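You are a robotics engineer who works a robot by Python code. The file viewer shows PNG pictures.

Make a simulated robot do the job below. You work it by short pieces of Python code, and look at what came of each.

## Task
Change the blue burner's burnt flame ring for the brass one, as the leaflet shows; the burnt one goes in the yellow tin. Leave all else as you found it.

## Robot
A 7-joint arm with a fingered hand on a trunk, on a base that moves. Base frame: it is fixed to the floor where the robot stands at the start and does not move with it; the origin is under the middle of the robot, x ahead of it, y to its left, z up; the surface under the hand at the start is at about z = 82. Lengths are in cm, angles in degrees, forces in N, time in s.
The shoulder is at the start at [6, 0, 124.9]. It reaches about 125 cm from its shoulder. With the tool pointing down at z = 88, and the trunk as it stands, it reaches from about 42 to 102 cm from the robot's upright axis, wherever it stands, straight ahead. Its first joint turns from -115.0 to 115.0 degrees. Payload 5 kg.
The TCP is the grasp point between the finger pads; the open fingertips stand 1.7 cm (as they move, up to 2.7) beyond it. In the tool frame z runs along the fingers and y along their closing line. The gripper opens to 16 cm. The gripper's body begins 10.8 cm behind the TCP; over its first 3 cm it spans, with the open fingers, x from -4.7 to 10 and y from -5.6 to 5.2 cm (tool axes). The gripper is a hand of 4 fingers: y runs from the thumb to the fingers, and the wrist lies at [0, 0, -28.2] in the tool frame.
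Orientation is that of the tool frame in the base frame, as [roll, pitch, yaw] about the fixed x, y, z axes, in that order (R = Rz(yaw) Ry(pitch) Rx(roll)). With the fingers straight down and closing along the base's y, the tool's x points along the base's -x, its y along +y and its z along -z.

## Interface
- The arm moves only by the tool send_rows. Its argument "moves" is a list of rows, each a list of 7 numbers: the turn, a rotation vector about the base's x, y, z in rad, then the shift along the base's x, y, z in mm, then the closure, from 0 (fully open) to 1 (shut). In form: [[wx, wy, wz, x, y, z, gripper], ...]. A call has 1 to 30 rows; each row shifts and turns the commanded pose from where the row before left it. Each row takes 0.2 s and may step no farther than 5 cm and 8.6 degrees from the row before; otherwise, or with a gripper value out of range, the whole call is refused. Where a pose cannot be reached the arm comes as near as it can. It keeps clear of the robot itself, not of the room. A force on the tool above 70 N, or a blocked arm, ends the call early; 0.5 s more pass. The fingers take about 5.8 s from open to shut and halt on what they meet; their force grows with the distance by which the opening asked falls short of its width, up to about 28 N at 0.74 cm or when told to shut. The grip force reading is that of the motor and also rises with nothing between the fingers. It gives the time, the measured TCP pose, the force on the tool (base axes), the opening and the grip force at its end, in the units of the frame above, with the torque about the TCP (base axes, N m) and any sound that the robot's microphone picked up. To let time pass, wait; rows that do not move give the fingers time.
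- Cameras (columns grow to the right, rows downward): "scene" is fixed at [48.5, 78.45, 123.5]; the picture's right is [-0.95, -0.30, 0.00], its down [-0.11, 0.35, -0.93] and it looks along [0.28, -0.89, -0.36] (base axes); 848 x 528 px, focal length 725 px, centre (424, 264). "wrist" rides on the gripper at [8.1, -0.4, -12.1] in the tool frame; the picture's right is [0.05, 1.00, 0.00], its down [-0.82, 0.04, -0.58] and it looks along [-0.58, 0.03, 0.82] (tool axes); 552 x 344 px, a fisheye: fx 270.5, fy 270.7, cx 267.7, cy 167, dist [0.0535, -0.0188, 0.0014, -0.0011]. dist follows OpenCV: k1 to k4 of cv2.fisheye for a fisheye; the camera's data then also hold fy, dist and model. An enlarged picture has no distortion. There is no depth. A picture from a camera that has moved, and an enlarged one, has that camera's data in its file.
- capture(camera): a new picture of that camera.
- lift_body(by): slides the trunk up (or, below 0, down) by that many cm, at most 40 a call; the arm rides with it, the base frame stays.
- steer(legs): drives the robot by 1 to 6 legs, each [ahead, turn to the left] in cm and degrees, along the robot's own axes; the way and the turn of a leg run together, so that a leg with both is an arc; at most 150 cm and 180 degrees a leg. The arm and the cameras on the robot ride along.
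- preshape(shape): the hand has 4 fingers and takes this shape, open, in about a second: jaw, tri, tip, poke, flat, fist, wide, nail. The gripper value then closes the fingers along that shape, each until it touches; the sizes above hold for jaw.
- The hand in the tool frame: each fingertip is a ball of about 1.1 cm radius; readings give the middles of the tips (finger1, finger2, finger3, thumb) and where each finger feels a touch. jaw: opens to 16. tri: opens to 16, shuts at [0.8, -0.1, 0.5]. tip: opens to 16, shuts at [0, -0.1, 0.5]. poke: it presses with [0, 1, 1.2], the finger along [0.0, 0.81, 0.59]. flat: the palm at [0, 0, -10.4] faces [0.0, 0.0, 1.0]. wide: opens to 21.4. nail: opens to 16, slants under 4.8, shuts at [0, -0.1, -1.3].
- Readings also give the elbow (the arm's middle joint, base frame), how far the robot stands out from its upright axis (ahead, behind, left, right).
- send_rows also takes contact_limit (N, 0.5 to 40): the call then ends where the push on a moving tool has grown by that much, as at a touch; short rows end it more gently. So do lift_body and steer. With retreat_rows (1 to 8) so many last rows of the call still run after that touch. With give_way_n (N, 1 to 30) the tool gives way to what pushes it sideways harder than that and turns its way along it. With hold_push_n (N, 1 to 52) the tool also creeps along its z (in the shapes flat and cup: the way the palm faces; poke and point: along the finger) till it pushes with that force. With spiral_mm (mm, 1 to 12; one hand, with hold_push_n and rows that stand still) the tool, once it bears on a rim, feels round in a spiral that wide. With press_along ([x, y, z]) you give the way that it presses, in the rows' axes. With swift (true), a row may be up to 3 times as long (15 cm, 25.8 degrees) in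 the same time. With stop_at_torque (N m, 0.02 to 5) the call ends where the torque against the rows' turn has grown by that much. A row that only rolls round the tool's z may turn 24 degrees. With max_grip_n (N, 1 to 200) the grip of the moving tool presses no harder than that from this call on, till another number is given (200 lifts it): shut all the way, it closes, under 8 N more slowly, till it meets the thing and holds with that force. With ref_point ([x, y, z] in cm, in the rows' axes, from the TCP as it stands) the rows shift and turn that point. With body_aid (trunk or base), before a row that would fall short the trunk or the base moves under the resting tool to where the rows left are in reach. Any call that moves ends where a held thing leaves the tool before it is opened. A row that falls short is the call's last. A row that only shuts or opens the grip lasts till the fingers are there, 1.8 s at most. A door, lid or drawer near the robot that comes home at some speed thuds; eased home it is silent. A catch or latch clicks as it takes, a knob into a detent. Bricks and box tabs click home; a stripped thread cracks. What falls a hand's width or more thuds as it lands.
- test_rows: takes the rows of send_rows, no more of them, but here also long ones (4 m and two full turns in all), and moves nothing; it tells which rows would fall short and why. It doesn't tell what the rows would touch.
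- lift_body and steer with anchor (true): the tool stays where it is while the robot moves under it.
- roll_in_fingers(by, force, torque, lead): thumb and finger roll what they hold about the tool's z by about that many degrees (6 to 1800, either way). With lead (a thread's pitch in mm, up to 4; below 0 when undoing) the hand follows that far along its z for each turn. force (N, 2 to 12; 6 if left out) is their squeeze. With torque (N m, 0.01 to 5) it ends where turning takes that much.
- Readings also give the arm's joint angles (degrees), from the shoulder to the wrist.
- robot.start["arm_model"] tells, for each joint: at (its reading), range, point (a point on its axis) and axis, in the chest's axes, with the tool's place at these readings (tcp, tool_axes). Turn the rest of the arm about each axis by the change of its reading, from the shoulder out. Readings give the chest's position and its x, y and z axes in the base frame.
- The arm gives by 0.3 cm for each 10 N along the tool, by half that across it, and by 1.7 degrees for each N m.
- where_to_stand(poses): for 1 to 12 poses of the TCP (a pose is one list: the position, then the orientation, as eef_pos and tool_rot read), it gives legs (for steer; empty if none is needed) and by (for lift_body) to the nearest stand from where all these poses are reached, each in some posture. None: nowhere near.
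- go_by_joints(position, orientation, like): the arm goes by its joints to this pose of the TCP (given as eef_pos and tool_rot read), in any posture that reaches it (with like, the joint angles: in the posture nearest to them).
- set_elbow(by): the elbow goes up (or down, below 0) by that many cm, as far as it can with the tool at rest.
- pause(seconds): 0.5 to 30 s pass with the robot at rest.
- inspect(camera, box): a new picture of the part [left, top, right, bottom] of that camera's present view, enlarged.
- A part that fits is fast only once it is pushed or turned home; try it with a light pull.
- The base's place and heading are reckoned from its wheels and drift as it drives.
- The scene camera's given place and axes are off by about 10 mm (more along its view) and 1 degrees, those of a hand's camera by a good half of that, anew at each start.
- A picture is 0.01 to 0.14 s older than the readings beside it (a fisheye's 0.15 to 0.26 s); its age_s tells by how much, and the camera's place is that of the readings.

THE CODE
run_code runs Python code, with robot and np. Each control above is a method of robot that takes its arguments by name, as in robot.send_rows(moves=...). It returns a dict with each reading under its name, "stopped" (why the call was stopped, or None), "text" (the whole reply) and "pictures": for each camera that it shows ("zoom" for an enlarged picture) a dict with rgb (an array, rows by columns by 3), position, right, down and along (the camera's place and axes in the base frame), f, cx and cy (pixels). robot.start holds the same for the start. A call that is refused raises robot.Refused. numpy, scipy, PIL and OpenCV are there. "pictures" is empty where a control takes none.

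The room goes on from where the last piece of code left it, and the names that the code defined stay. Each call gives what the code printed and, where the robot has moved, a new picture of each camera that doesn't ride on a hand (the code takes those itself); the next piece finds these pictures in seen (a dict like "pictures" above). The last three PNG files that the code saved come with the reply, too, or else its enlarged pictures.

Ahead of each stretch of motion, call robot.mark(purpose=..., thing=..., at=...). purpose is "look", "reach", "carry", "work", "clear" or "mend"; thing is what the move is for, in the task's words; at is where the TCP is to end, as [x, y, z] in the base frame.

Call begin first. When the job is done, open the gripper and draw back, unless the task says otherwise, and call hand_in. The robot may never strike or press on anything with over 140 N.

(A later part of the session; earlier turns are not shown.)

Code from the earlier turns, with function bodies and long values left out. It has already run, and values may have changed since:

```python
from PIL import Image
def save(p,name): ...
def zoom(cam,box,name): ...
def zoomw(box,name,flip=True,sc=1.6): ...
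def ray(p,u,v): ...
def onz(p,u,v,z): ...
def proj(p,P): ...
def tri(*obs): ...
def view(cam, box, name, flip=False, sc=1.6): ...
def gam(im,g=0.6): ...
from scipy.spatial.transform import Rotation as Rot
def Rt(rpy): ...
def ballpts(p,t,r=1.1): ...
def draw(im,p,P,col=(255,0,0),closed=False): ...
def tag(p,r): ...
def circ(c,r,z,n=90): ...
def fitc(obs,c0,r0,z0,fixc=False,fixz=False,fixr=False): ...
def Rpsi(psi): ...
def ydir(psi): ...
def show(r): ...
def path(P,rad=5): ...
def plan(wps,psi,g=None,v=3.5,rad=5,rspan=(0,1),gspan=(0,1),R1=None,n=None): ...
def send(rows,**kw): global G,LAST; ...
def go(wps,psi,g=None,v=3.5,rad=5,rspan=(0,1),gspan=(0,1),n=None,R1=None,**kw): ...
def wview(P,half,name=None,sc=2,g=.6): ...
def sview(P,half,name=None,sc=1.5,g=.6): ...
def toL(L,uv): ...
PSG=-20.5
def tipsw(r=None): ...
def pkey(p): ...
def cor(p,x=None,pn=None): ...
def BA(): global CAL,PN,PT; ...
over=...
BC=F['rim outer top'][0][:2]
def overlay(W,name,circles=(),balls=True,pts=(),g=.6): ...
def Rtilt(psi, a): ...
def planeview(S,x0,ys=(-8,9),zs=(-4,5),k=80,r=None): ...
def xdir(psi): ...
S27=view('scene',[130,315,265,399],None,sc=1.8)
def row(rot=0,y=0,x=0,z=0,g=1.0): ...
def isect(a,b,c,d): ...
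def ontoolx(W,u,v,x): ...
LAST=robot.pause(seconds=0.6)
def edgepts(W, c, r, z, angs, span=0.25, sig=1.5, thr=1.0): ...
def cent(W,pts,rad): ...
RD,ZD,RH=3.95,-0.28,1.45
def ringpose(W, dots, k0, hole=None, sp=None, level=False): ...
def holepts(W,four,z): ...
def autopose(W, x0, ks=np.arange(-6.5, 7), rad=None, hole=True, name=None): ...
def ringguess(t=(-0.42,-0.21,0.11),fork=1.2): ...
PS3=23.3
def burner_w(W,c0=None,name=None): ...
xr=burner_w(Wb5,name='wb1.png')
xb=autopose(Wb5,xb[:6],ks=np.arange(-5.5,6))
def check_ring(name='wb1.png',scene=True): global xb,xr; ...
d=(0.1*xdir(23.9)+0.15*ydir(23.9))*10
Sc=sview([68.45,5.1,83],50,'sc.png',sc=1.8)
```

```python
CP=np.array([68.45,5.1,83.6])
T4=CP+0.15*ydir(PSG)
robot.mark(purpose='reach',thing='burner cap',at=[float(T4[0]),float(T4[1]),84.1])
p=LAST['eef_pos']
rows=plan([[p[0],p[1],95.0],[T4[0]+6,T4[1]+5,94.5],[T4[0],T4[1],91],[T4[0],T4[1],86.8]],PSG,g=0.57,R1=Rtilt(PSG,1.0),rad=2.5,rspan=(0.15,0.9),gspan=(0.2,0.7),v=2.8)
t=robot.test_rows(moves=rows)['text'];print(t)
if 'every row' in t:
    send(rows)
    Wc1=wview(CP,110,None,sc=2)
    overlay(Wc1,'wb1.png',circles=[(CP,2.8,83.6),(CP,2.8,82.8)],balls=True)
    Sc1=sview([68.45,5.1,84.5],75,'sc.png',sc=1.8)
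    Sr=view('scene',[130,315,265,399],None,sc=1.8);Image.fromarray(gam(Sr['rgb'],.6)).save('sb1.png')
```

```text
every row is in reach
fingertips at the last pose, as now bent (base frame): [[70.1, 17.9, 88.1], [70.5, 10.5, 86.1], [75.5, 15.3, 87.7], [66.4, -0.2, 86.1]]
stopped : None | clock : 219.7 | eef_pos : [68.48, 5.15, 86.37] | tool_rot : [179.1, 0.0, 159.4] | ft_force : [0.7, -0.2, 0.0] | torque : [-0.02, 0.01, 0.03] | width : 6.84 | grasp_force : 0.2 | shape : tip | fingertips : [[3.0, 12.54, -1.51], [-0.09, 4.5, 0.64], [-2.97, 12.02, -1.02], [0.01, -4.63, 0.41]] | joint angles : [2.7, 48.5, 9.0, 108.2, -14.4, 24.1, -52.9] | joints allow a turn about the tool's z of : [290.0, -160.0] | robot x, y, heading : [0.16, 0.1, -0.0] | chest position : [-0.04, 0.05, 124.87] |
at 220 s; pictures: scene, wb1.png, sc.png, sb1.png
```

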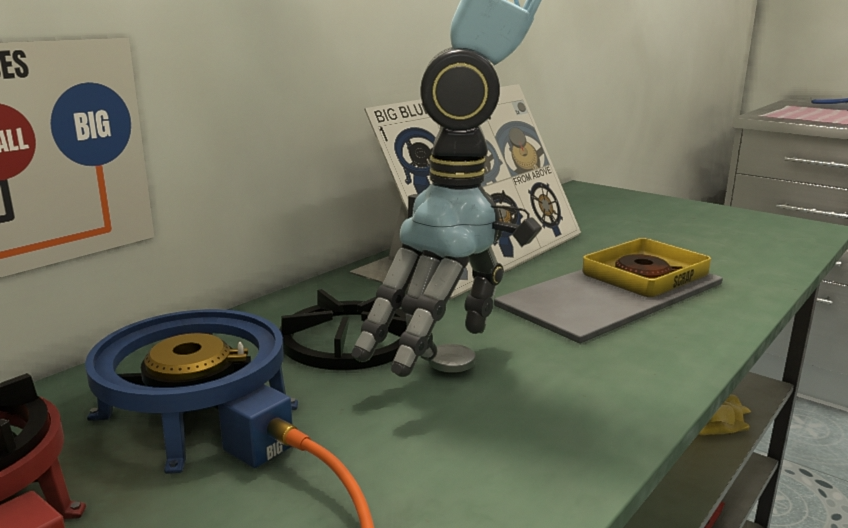

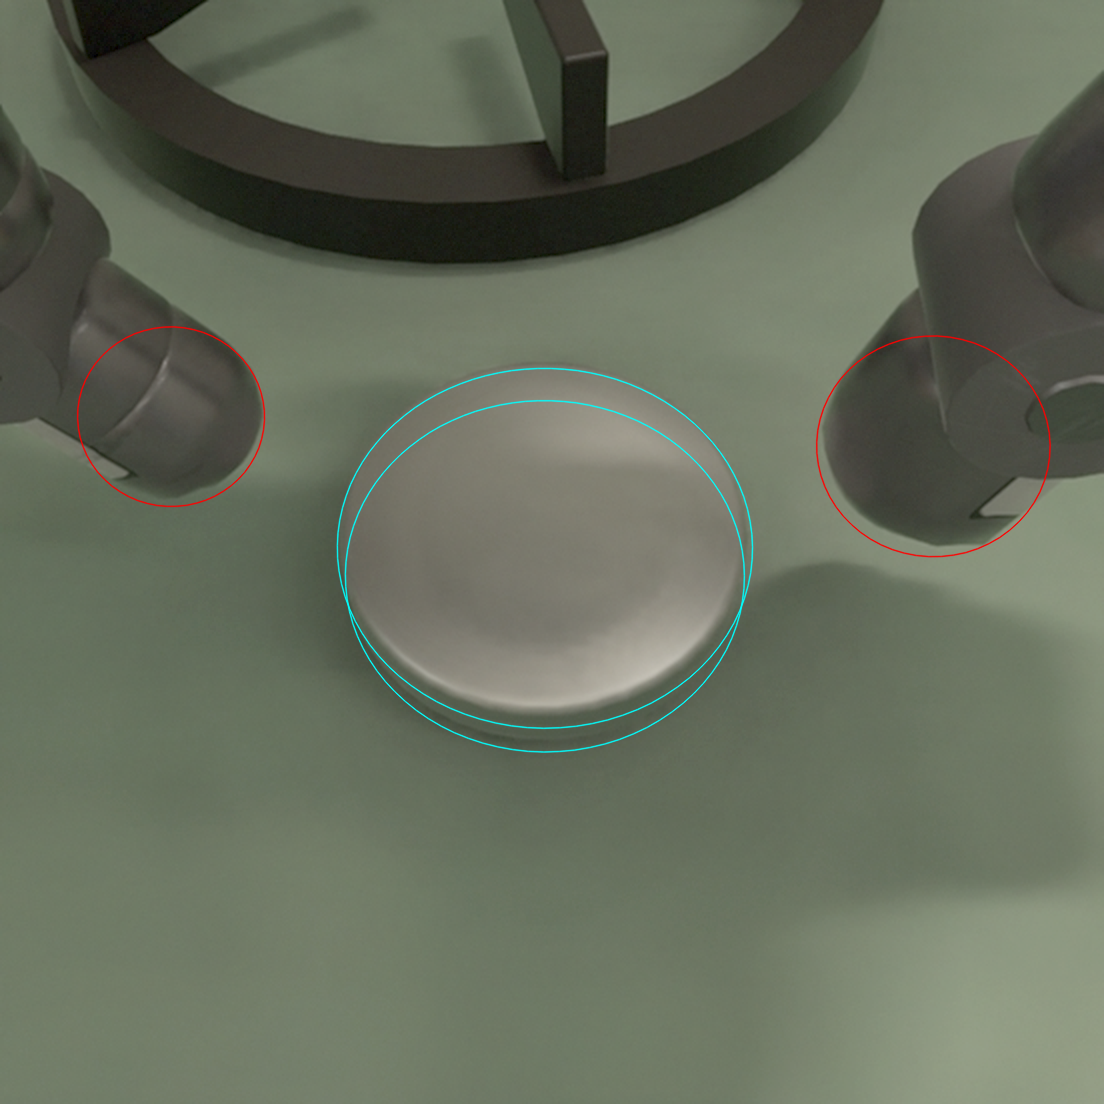

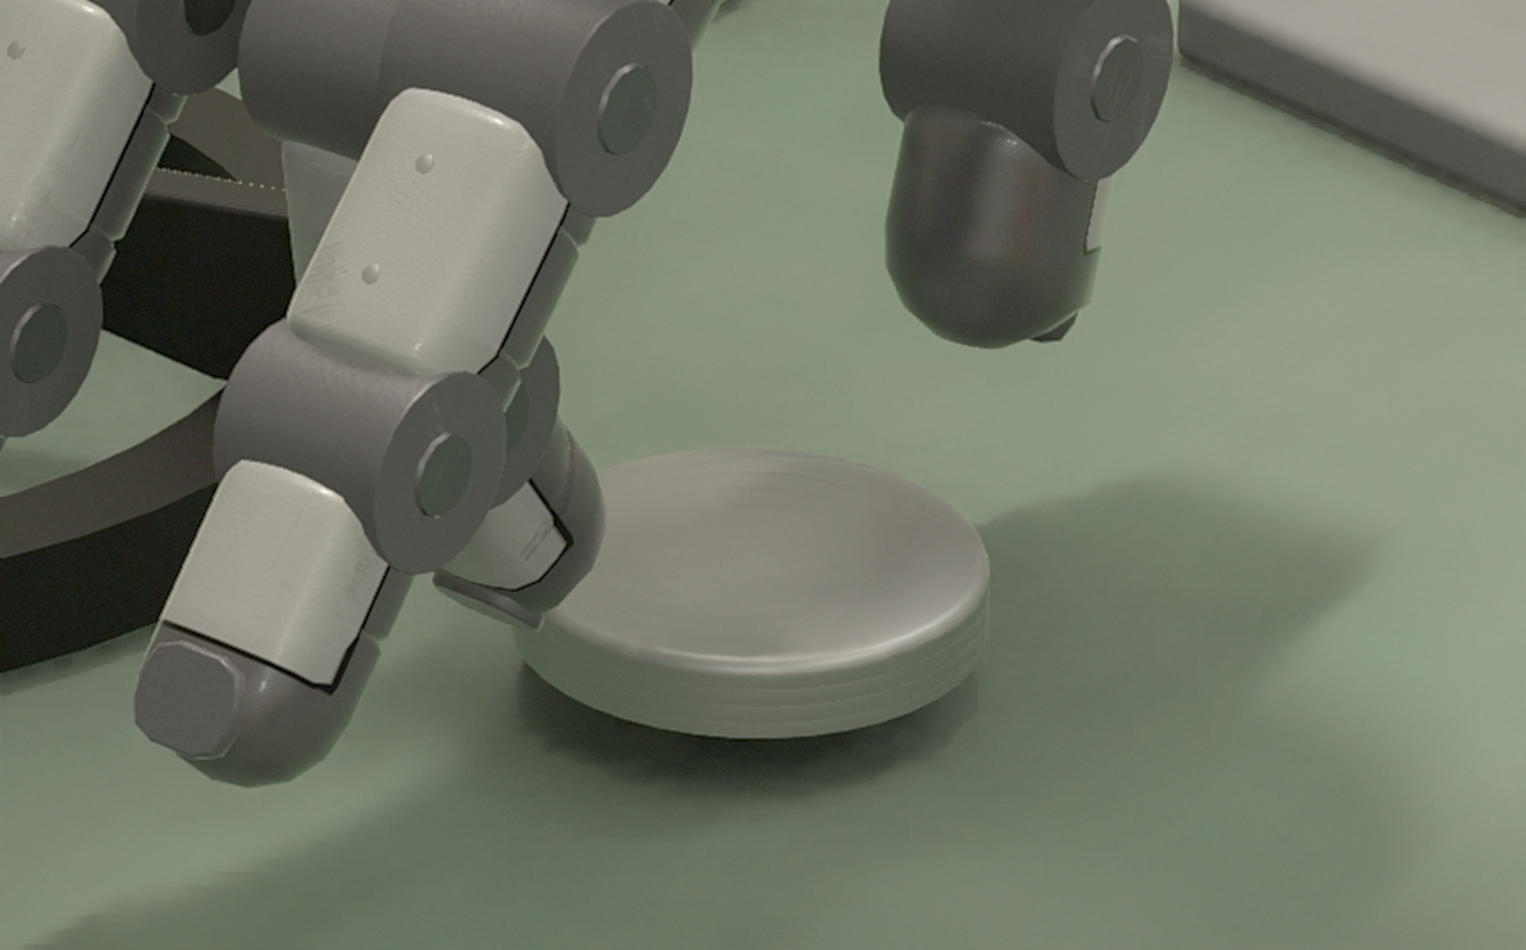

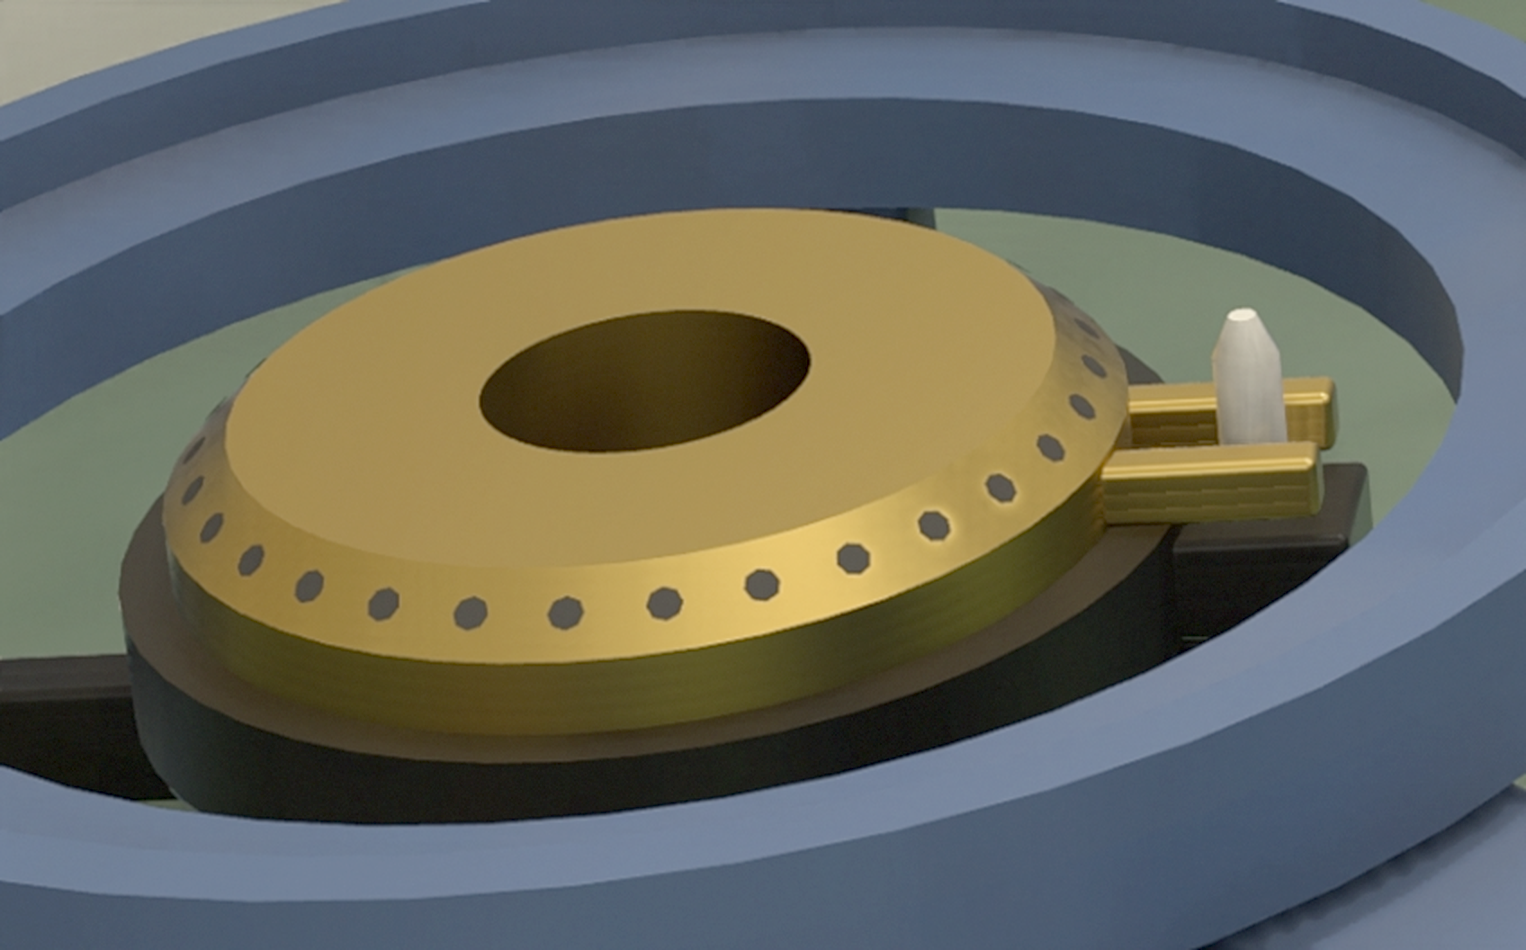

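```python
pcb=edgepts(Sc,CP,2.8,82.8,np.arange(40,171,8),span=.35,thr=.5)
cs,e=fitc([(Sc,pcb)],CP,2.8,82.8,fixz=True);print('cap bottom edge (scene)',cs,e,len(pcb))
print('wall top',onz(cor(Sc),750,600,83.6),onz(cor(Sc),750,694,82.8))
q=cor(Sc1);tp=tipsw();print(tp)
im=gam(Sc1['rgb'],.6).copy()
draw(im,q,ballpts(q,tp[1],1.1));draw(im,q,ballpts(q,tp[3],1.3));draw(im,q,circ(CP,2.8,83.6),(0,255,255));draw(im,q,circ(CP,2.8,82.8),(0,255,255))
Image.fromarray(im).save('sc.png')
pr=edgepts(Sr,BC,1.44,89.43,np.arange(0,360,10),span=.15,thr=.5)
RS,e=fitc([(Sr,pr)],BC,1.44,89.43,fixz=True);print('ring hole',RS,e)
over(S27,Sr,'ov.png')
```

```text
cap bottom edge (scene) [68.49  5.48  2.79 82.8 ] 0.002 17
wall top [67.66  8.16 83.6 ] [67.65  8.15 82.8 ]
[[70.08 17.92 88.08]
 [70.15  9.34 85.8 ]
 [75.48 15.34 87.58]
 [66.84  0.83 85.89]]
ring hole [91.58 23.68  1.43 89.43] 0.003
at 220 s; pictures: sc.png, ov.png
```

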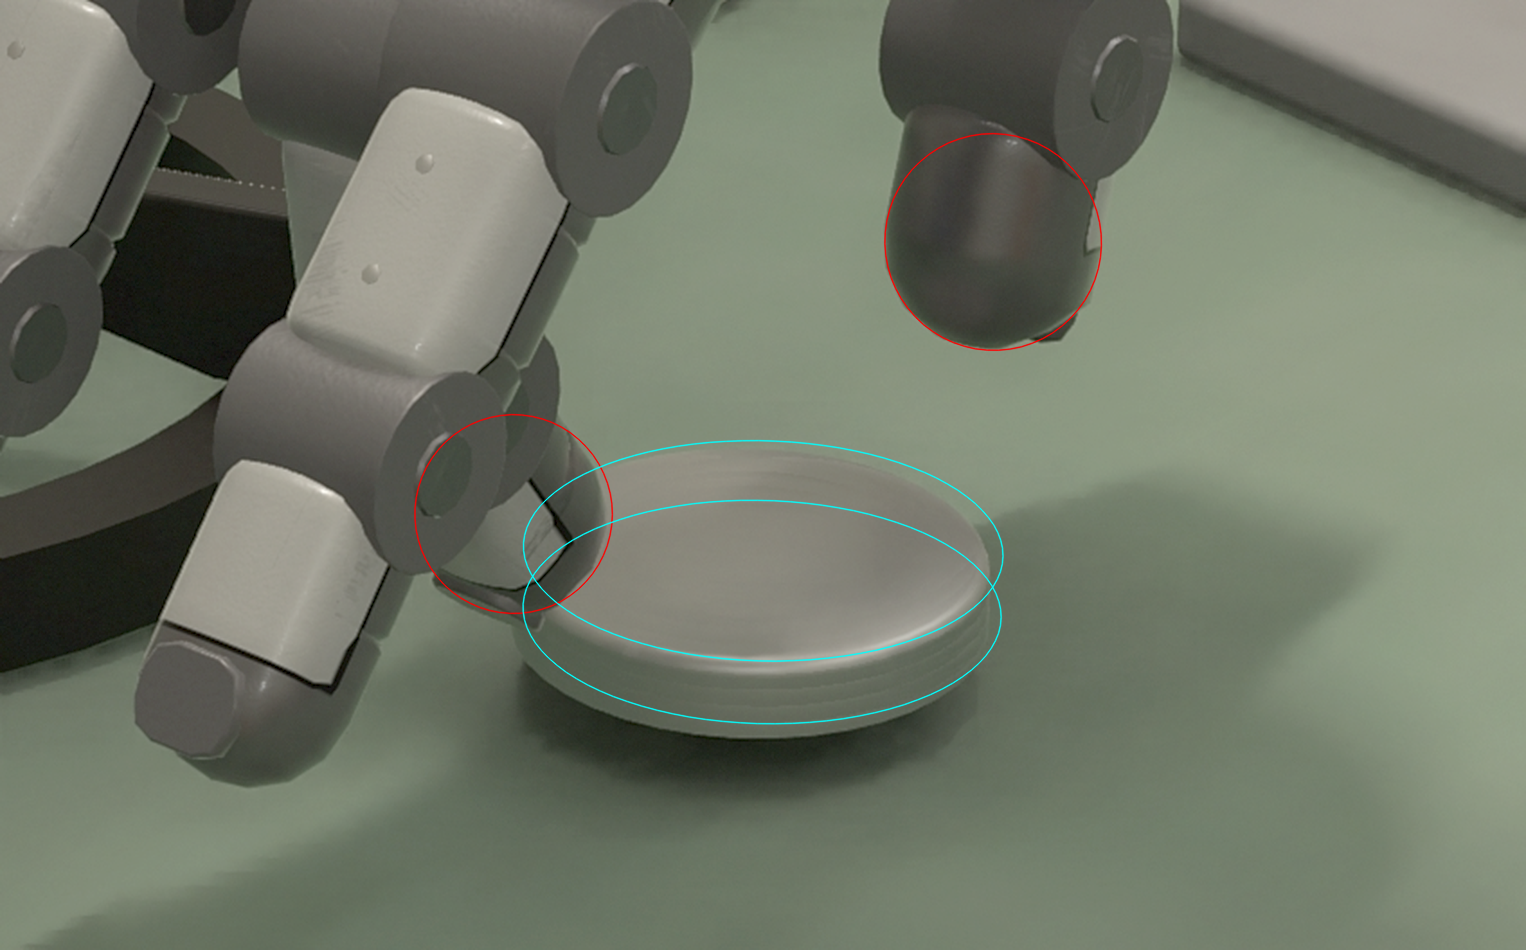

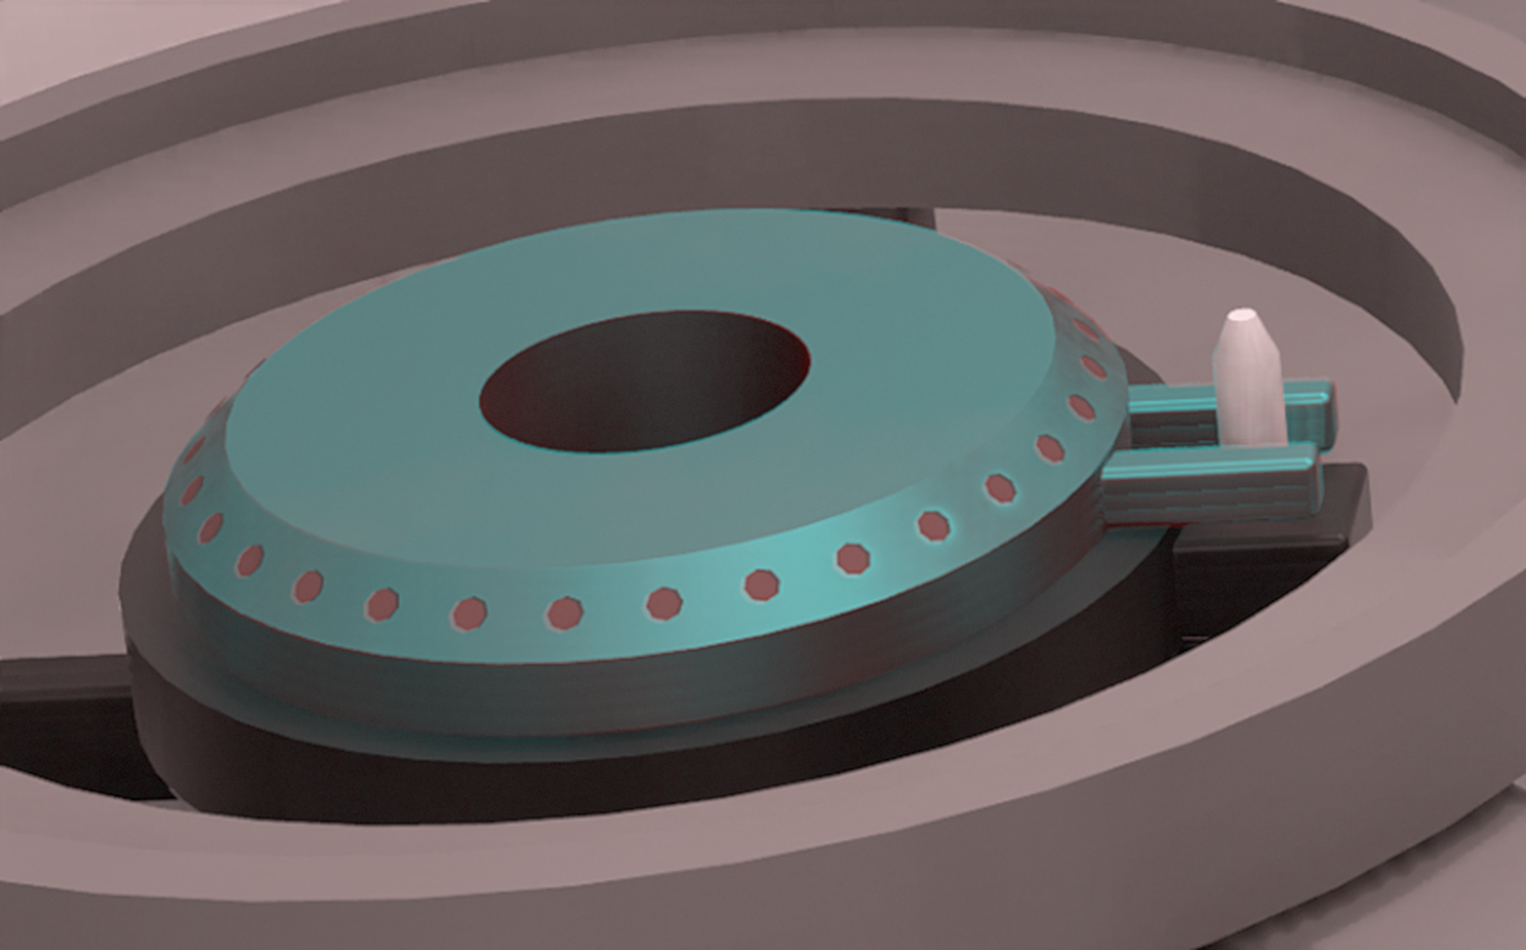

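```python
p=np.array(LAST['eef_pos']);tgt=np.array([68.6,5.12,83.8]);d=(tgt-p)*10
rv=Rot.from_matrix(Rtilt(PSG,1.8)@Rt(LAST['tool_rot']).T).as_rotvec()
rows=[[*(rv/3),d[0]/3,d[1]/3,-4.8,g] for g in (0.58,0.59,0.59)]+[[0,0,0,0,0,-3.5,0.59],[0,0,0,0,0,-2.2,0.59]]+[[0,0,0,0,0,-1.2,0.59]]*5
send([[float(x) for x in r] for r in rows],contact_limit=3.5)
def capcheck():
    global Wc,Sc2
    Wc=wview(LAST['eef_pos'],110,None,sc=2)
    overlay(Wc,'wb1.png',circles=[(CP,2.8,CP[2]),(CP,2.8,CP[2]-.8)],balls=True)
    Sc2=sview([68.45,5.1,84.0],75,None,sc=1.8);q=cor(Sc2);tp=tipsw();print(tp[[1,3]])
    im=gam(Sc2['rgb'],.6).copy()
    draw(im,q,ballpts(q,tp[1],1.1));draw(im,q,ballpts(q,tp[3],1.3));draw(im,q,circ(CP,2.8,CP[2]),(0,255,255));draw(im,q,circ(CP,2.8,CP[2]-.8),(0,255,255))
    Image.fromarray(im).save('sc.png')
CP=np.array([68.6,5.08,83.39])
capcheck()
```

```text
stopped : None | clock : 222.2 | eef_pos : [68.54, 5.2, 83.94] | tool_rot : [178.4, 0.1, 159.4] | ft_force : [0.3, 0.0, -0.3] | torque : [-0.01, 0.0, 0.02] | width : 6.57 | grasp_force : 0.0 | shape : tip | fingertips : [[2.98, 12.42, -1.53], [0.03, 4.34, 0.54], [-2.96, 12.52, -1.49], [0.02, -4.57, 0.43]] | joint angles : [2.9, 51.0, 8.9, 107.6, -14.7, 21.7, -53.0] | joints allow a turn about the tool's z of : [290.0, -160.0] | robot x, y, heading : [0.16, 0.1, -0.0] | chest position : [-0.04, 0.04, 124.87] | 
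[[70.04  9.29 83.52]
 [66.92  0.94 83.38]]
at 222 s; pictures: scene, wb1.png, sc.png
```

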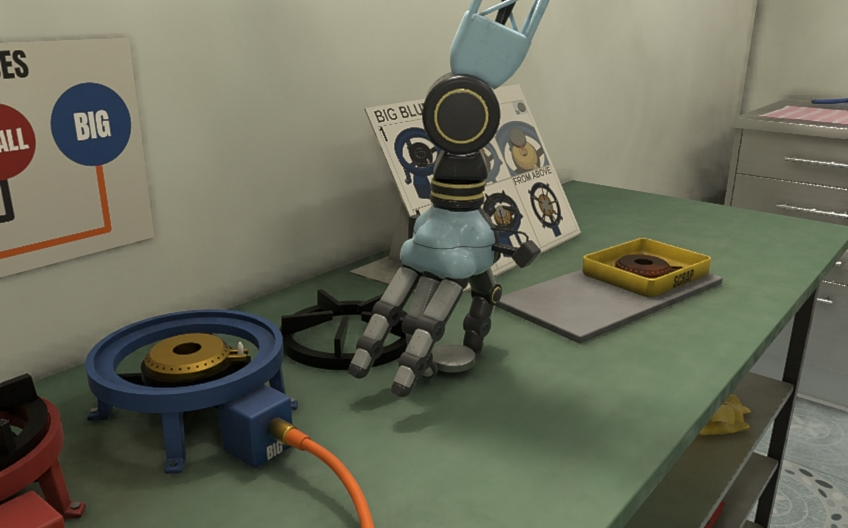

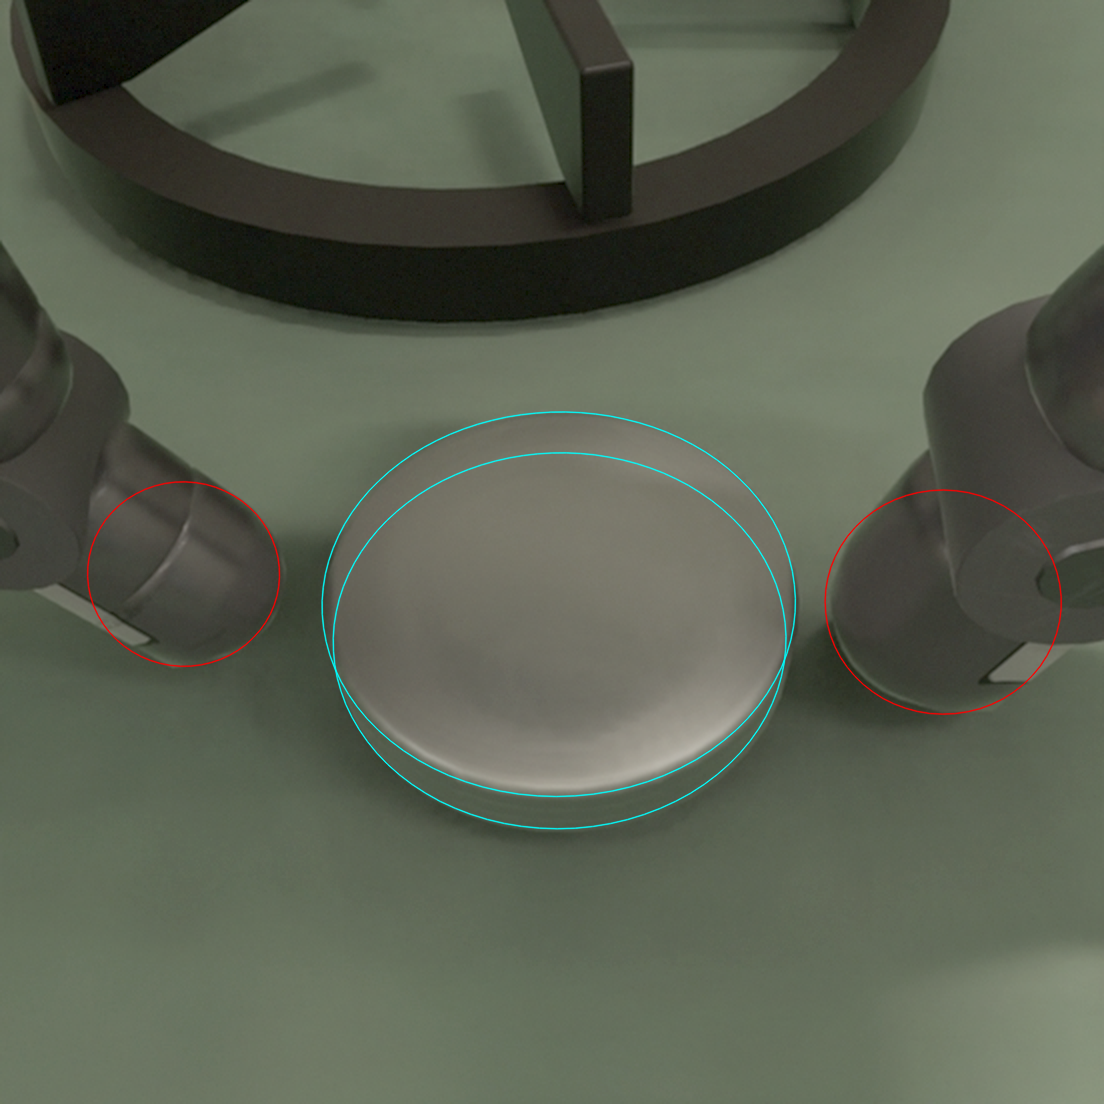

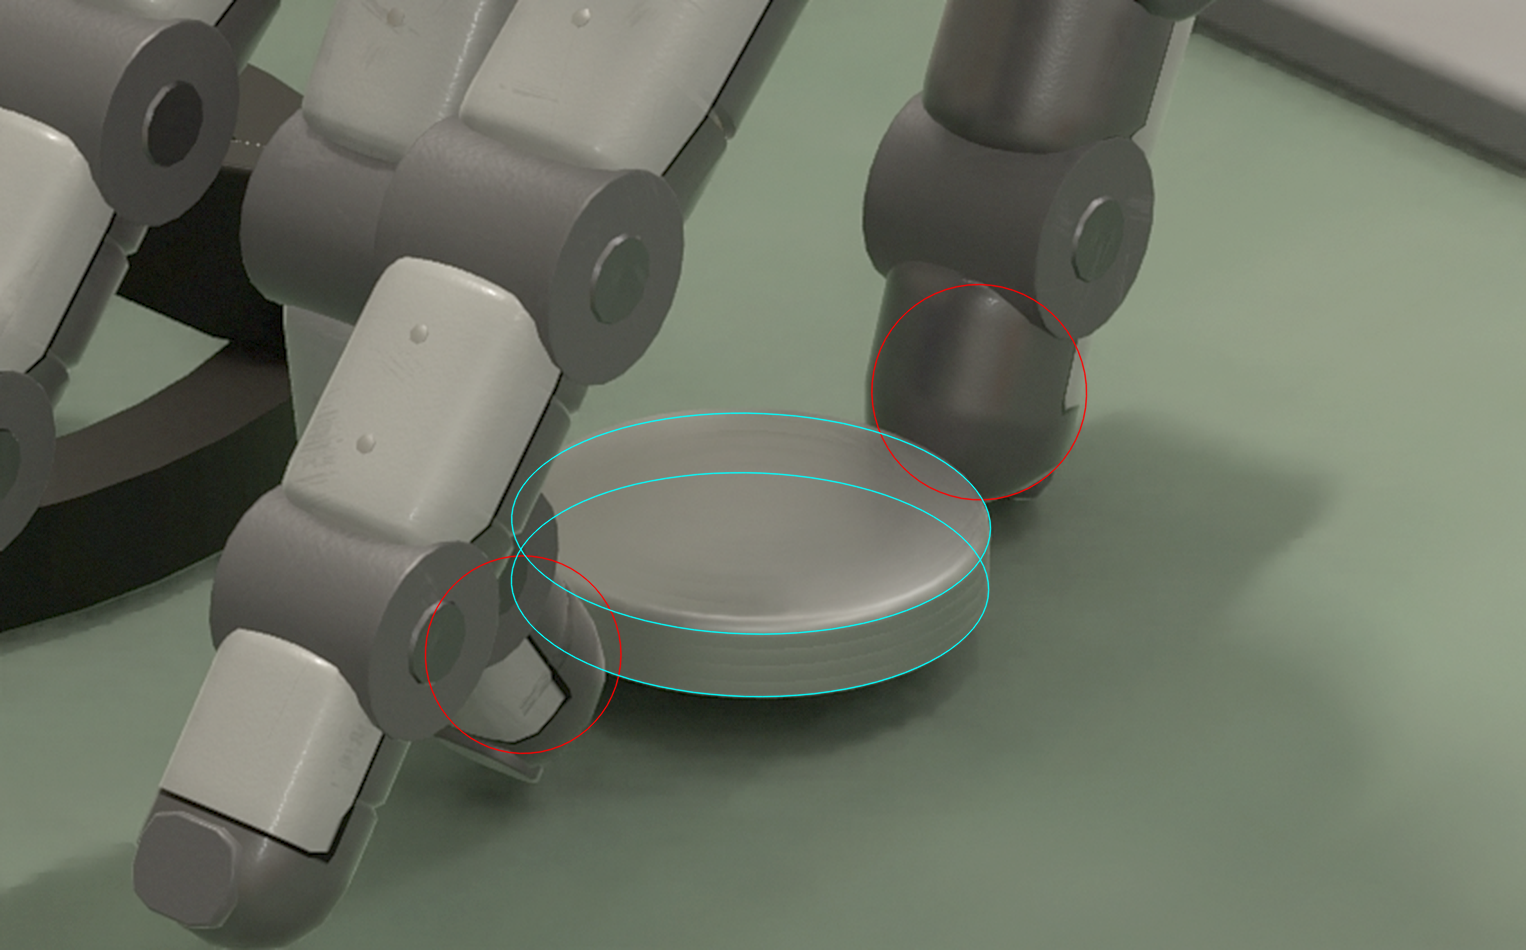

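```python
send([[0,0,0,-0.1,-1.2,-2.0,0.59],[0,0,0,0,0,0,0.62],[0,0,0,0,0,0,1.0]]+[[0,0,0,0,0,0,1.0]]*3)
capcheck()
```

```text
stopped : None | clock : 223.7 | eef_pos : [68.7, 4.88, 83.93] | tool_rot : [178.6, 0.1, 159.2] | ft_force : [-0.9, -1.4, 2.6] | mean force : [-0.69, -1.11, 2.8] | torque : [-0.09, 0.03, -0.01] | width : 5.04 | grasp_force : 28.2 | shape : tip | fingertips : [[3.01, 10.18, 0.12], [-0.04, 3.21, 0.54], [-2.9, 10.26, 0.13], [0.04, -3.72, 0.4]] | touch : [None, [-0.02, 2.61, 0.55], None, [-0.05, -2.92, 0.56]] | joint angles : [2.8, 51.1, 8.6, 107.5, -14.8, 21.8, -53.0] | joints allow a turn about the tool's z of : [290.0, -160.0] | robot x, y, heading : [0.16, 0.1, -0.0] | chest position : [-0.06, 0.03, 124.87] | 
[[69.88  7.88 83.47]
 [67.35  1.43 83.44]]
at 224 s; pictures: scene, wb1.png, sc.png
```

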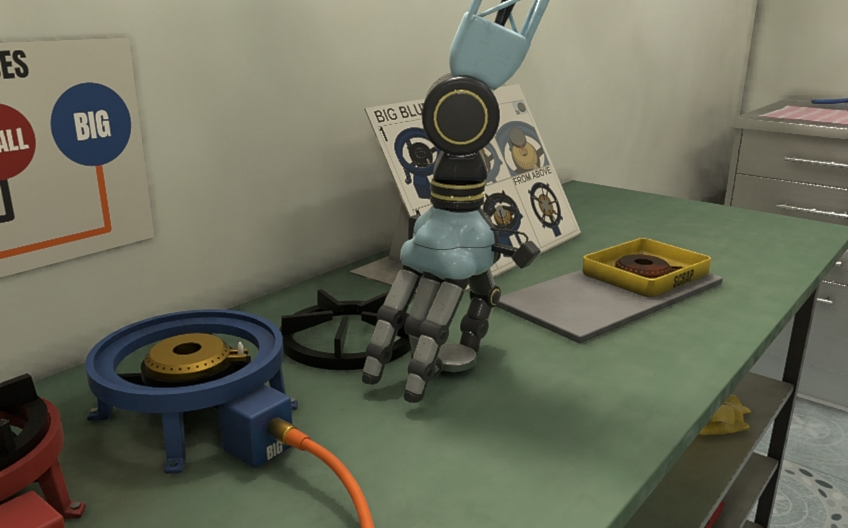

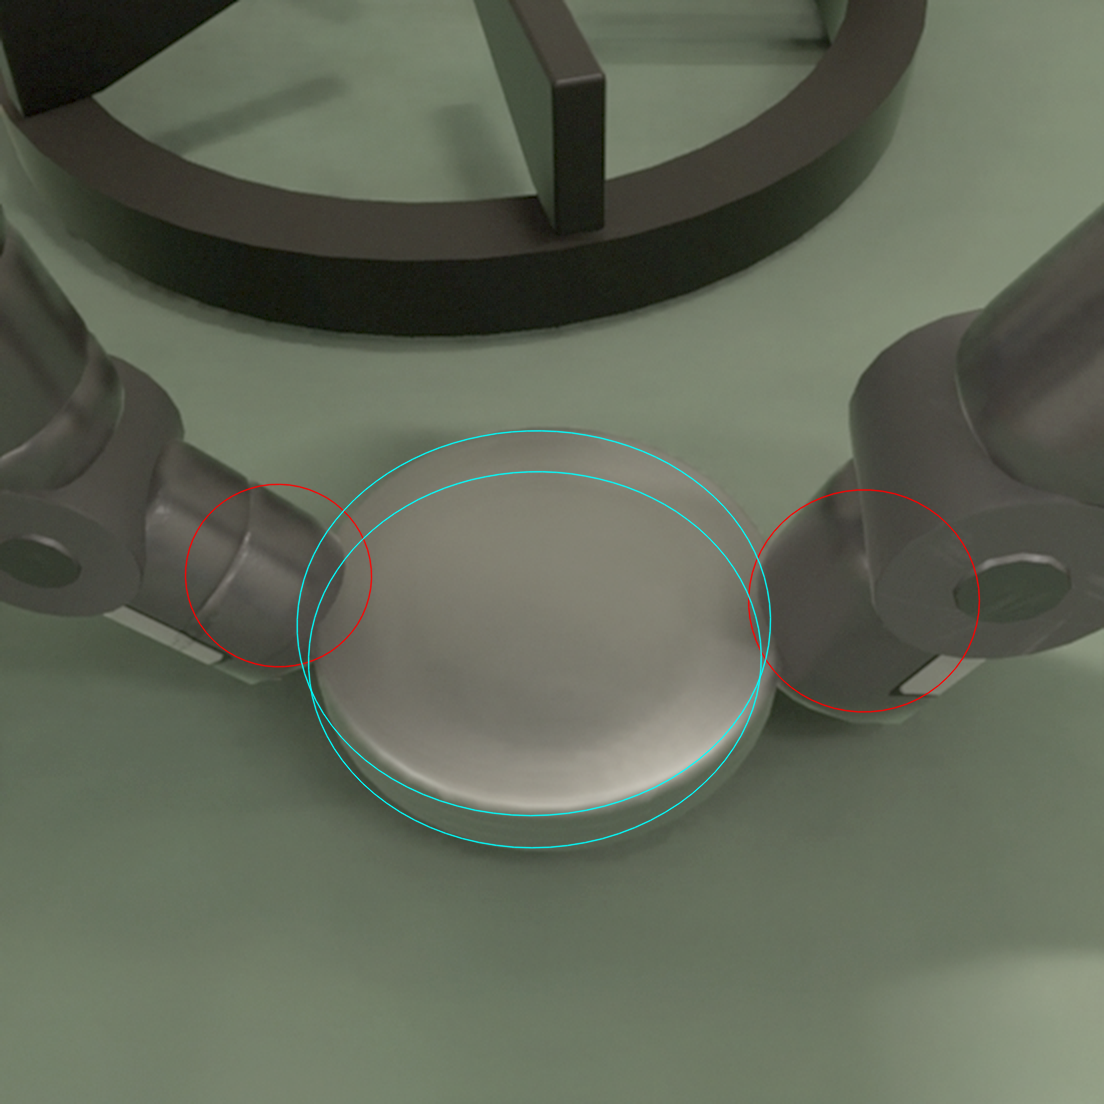

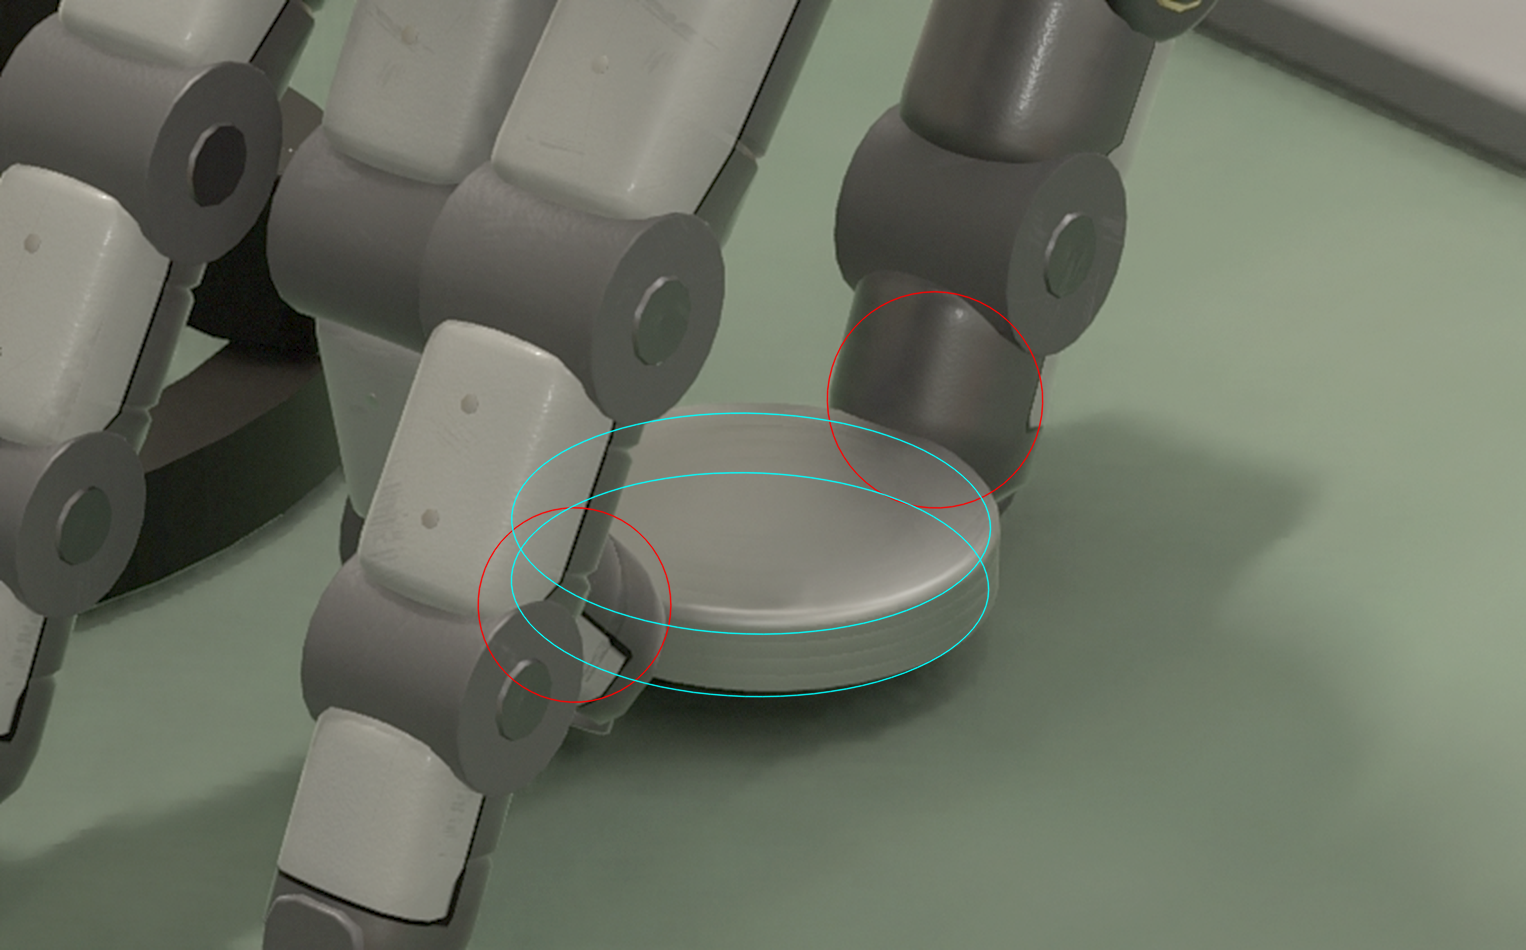

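```python
WBOX=[158,60,378,280]
A=tag(view('wrist',WBOX,None,flip=True,sc=2),LAST)
robot.mark(purpose='carry',thing='burner cap',at=[91.65,23.8,91.3])
send([[0,0,0,0,0,z,1.0] for z in (1.5,2,2.5,2.5,2)])
B=tag(view('wrist',WBOX,None,flip=True,sc=2),LAST)
over(A,B,'ov.png')
Sc3=sview([68.45,5.1,84.0],75,'sc.png',sc=1.5)
```

```text
stopped : None | clock : 225.1 | eef_pos : [68.61, 5.09, 84.83] | tool_rot : [178.4, 0.1, 159.4] | ft_force : [-0.2, 0.4, -2.0] | torque : [-0.03, -0.01, -0.05] | width : 4.96 | grasp_force : 27.7 | shape : tip | fingertips : [[3.0, 9.87, 0.28], [-0.04, 3.21, 0.54], [-3.03, 9.89, 0.33], [0.04, -3.72, 0.4]] | touch : [None, [-0.01, 2.59, 0.59], None, [0.04, -2.67, 0.54]] | joint angles : [3.3, 50.1, 9.1, 107.9, -14.7, 22.3, -53.2] | joints allow a turn about the tool's z of : [290.0, -160.0] | robot x, y, heading : [0.16, 0.1, -0.0] | chest position : [-0.04, 0.04, 124.87] |
at 225 s; pictures: scene, ov.png, sc.png
```

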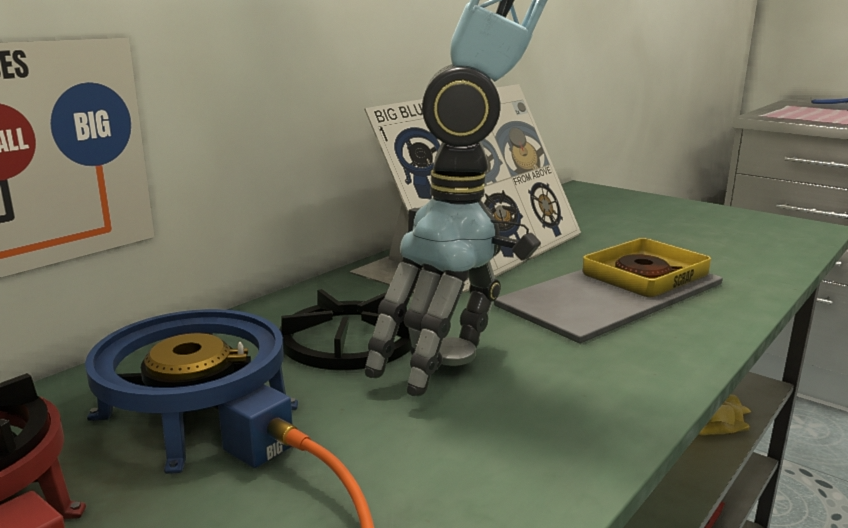

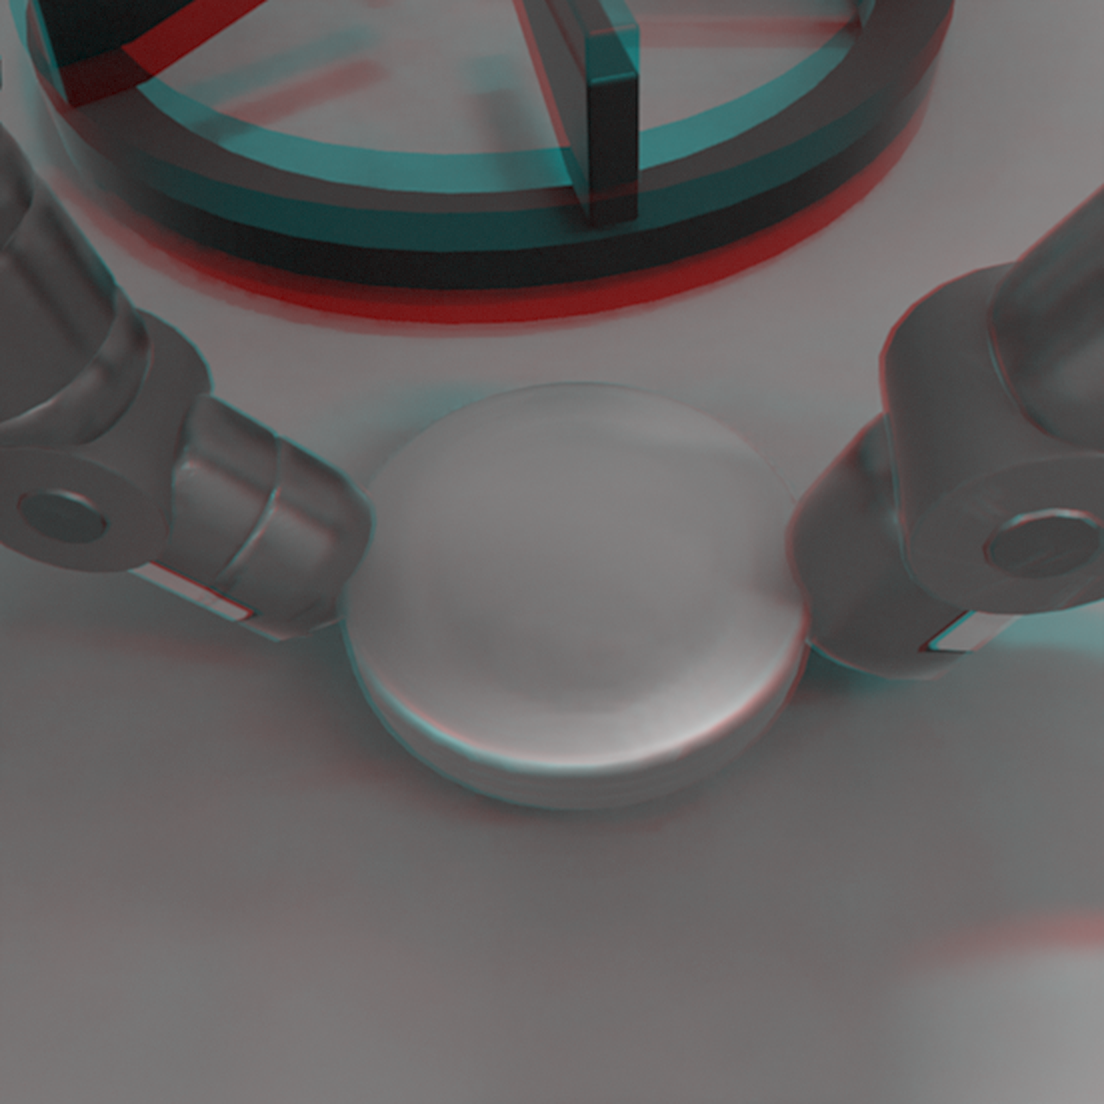

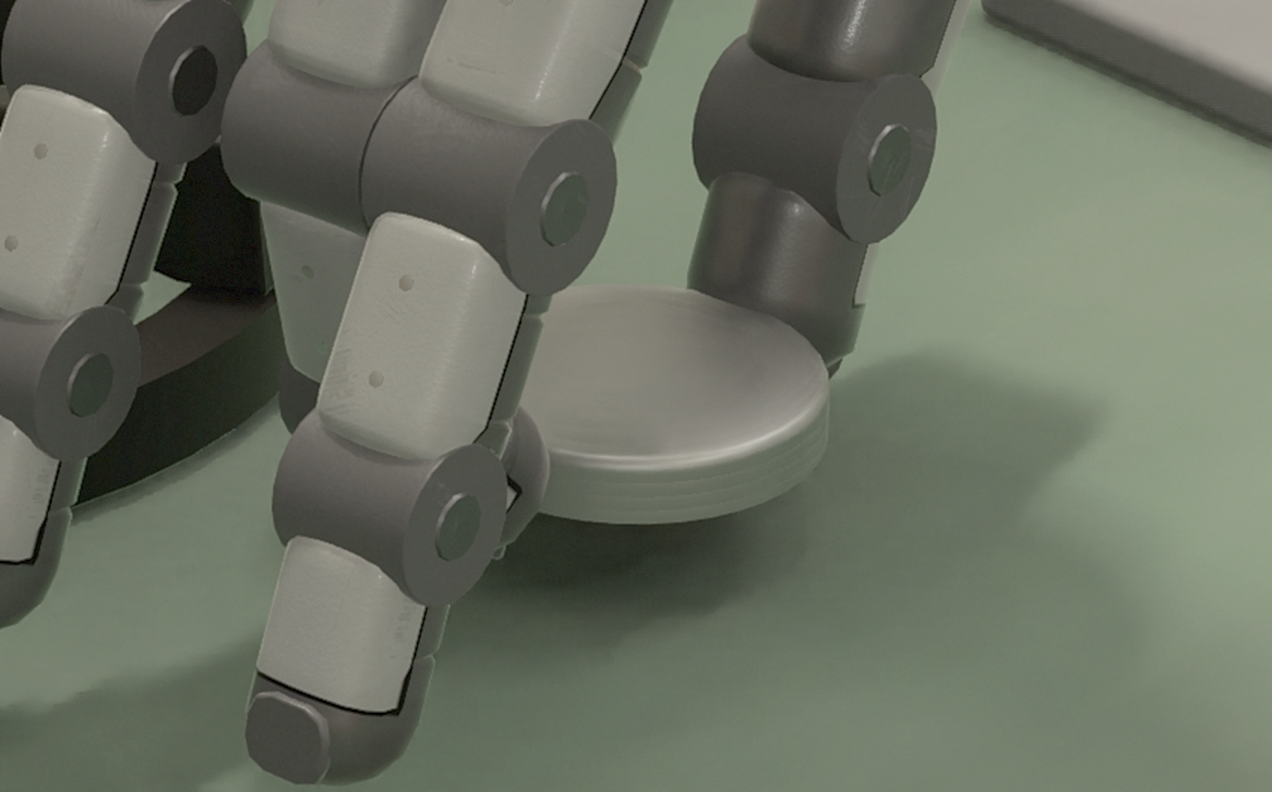

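```python
T5=np.array([91.6,23.68,0])+0.12*ydir(PSG)
p=LAST['eef_pos']
rows=plan([[p[0],p[1],90],[p[0]+5,p[1]+4,94.8],[T5[0],T5[1],94.8],[T5[0],T5[1],92.2]],PSG,R1=Rtilt(PSG,1.5),rad=2.5,n=19)
t=robot.test_rows(moves=rows)['text'];print(t)
if 'every row' in t:
    send(rows)
    C=tag(view('wrist',WBOX,None,flip=True,sc=2),LAST);Image.fromarray(gam(C['rgb'],.6)).save('wb1.png')
    Sc4=view('scene',[130,305,265,389],None,sc=1.8);Image.fromarray(gam(Sc4['rgb'],.6)).save('sc.png')
```

```text
every row is in reach
fingertips at the last pose, as now bent (base frame): [[92.3, 34.1, 92.2], [92.8, 26.9, 91.8], [98.0, 32.0, 92.2], [90.4, 20.3, 91.8]]
stopped : None | clock : 229.4 | eef_pos : [91.71, 23.85, 92.22] | tool_rot : [178.4, 0.0, 159.4] | ft_force : [0.4, -0.1, -1.9] | torque : [-0.02, 0.01, 0.0] | width : 4.95 | grasp_force : 27.4 | shape : tip | fingertips : [[3.0, 9.87, 0.28], [-0.04, 3.21, 0.54], [-3.03, 9.89, 0.33], [-0.04, -3.6, 0.27]] | touch : [None, [-0.03, 2.62, 0.61], None, [-0.06, -2.67, 0.53]] | joint angles : [-9.5, 66.1, 12.4, 57.0, -12.0, 57.0, -48.4] | joints allow a turn about the tool's z of : [250.0, -140.0] | robot x, y, heading : [0.16, 0.1, -0.0] | chest position : [-0.03, 0.05, 124.87] |
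at 229 s; pictures: scene, wb1.png, sc.png
```

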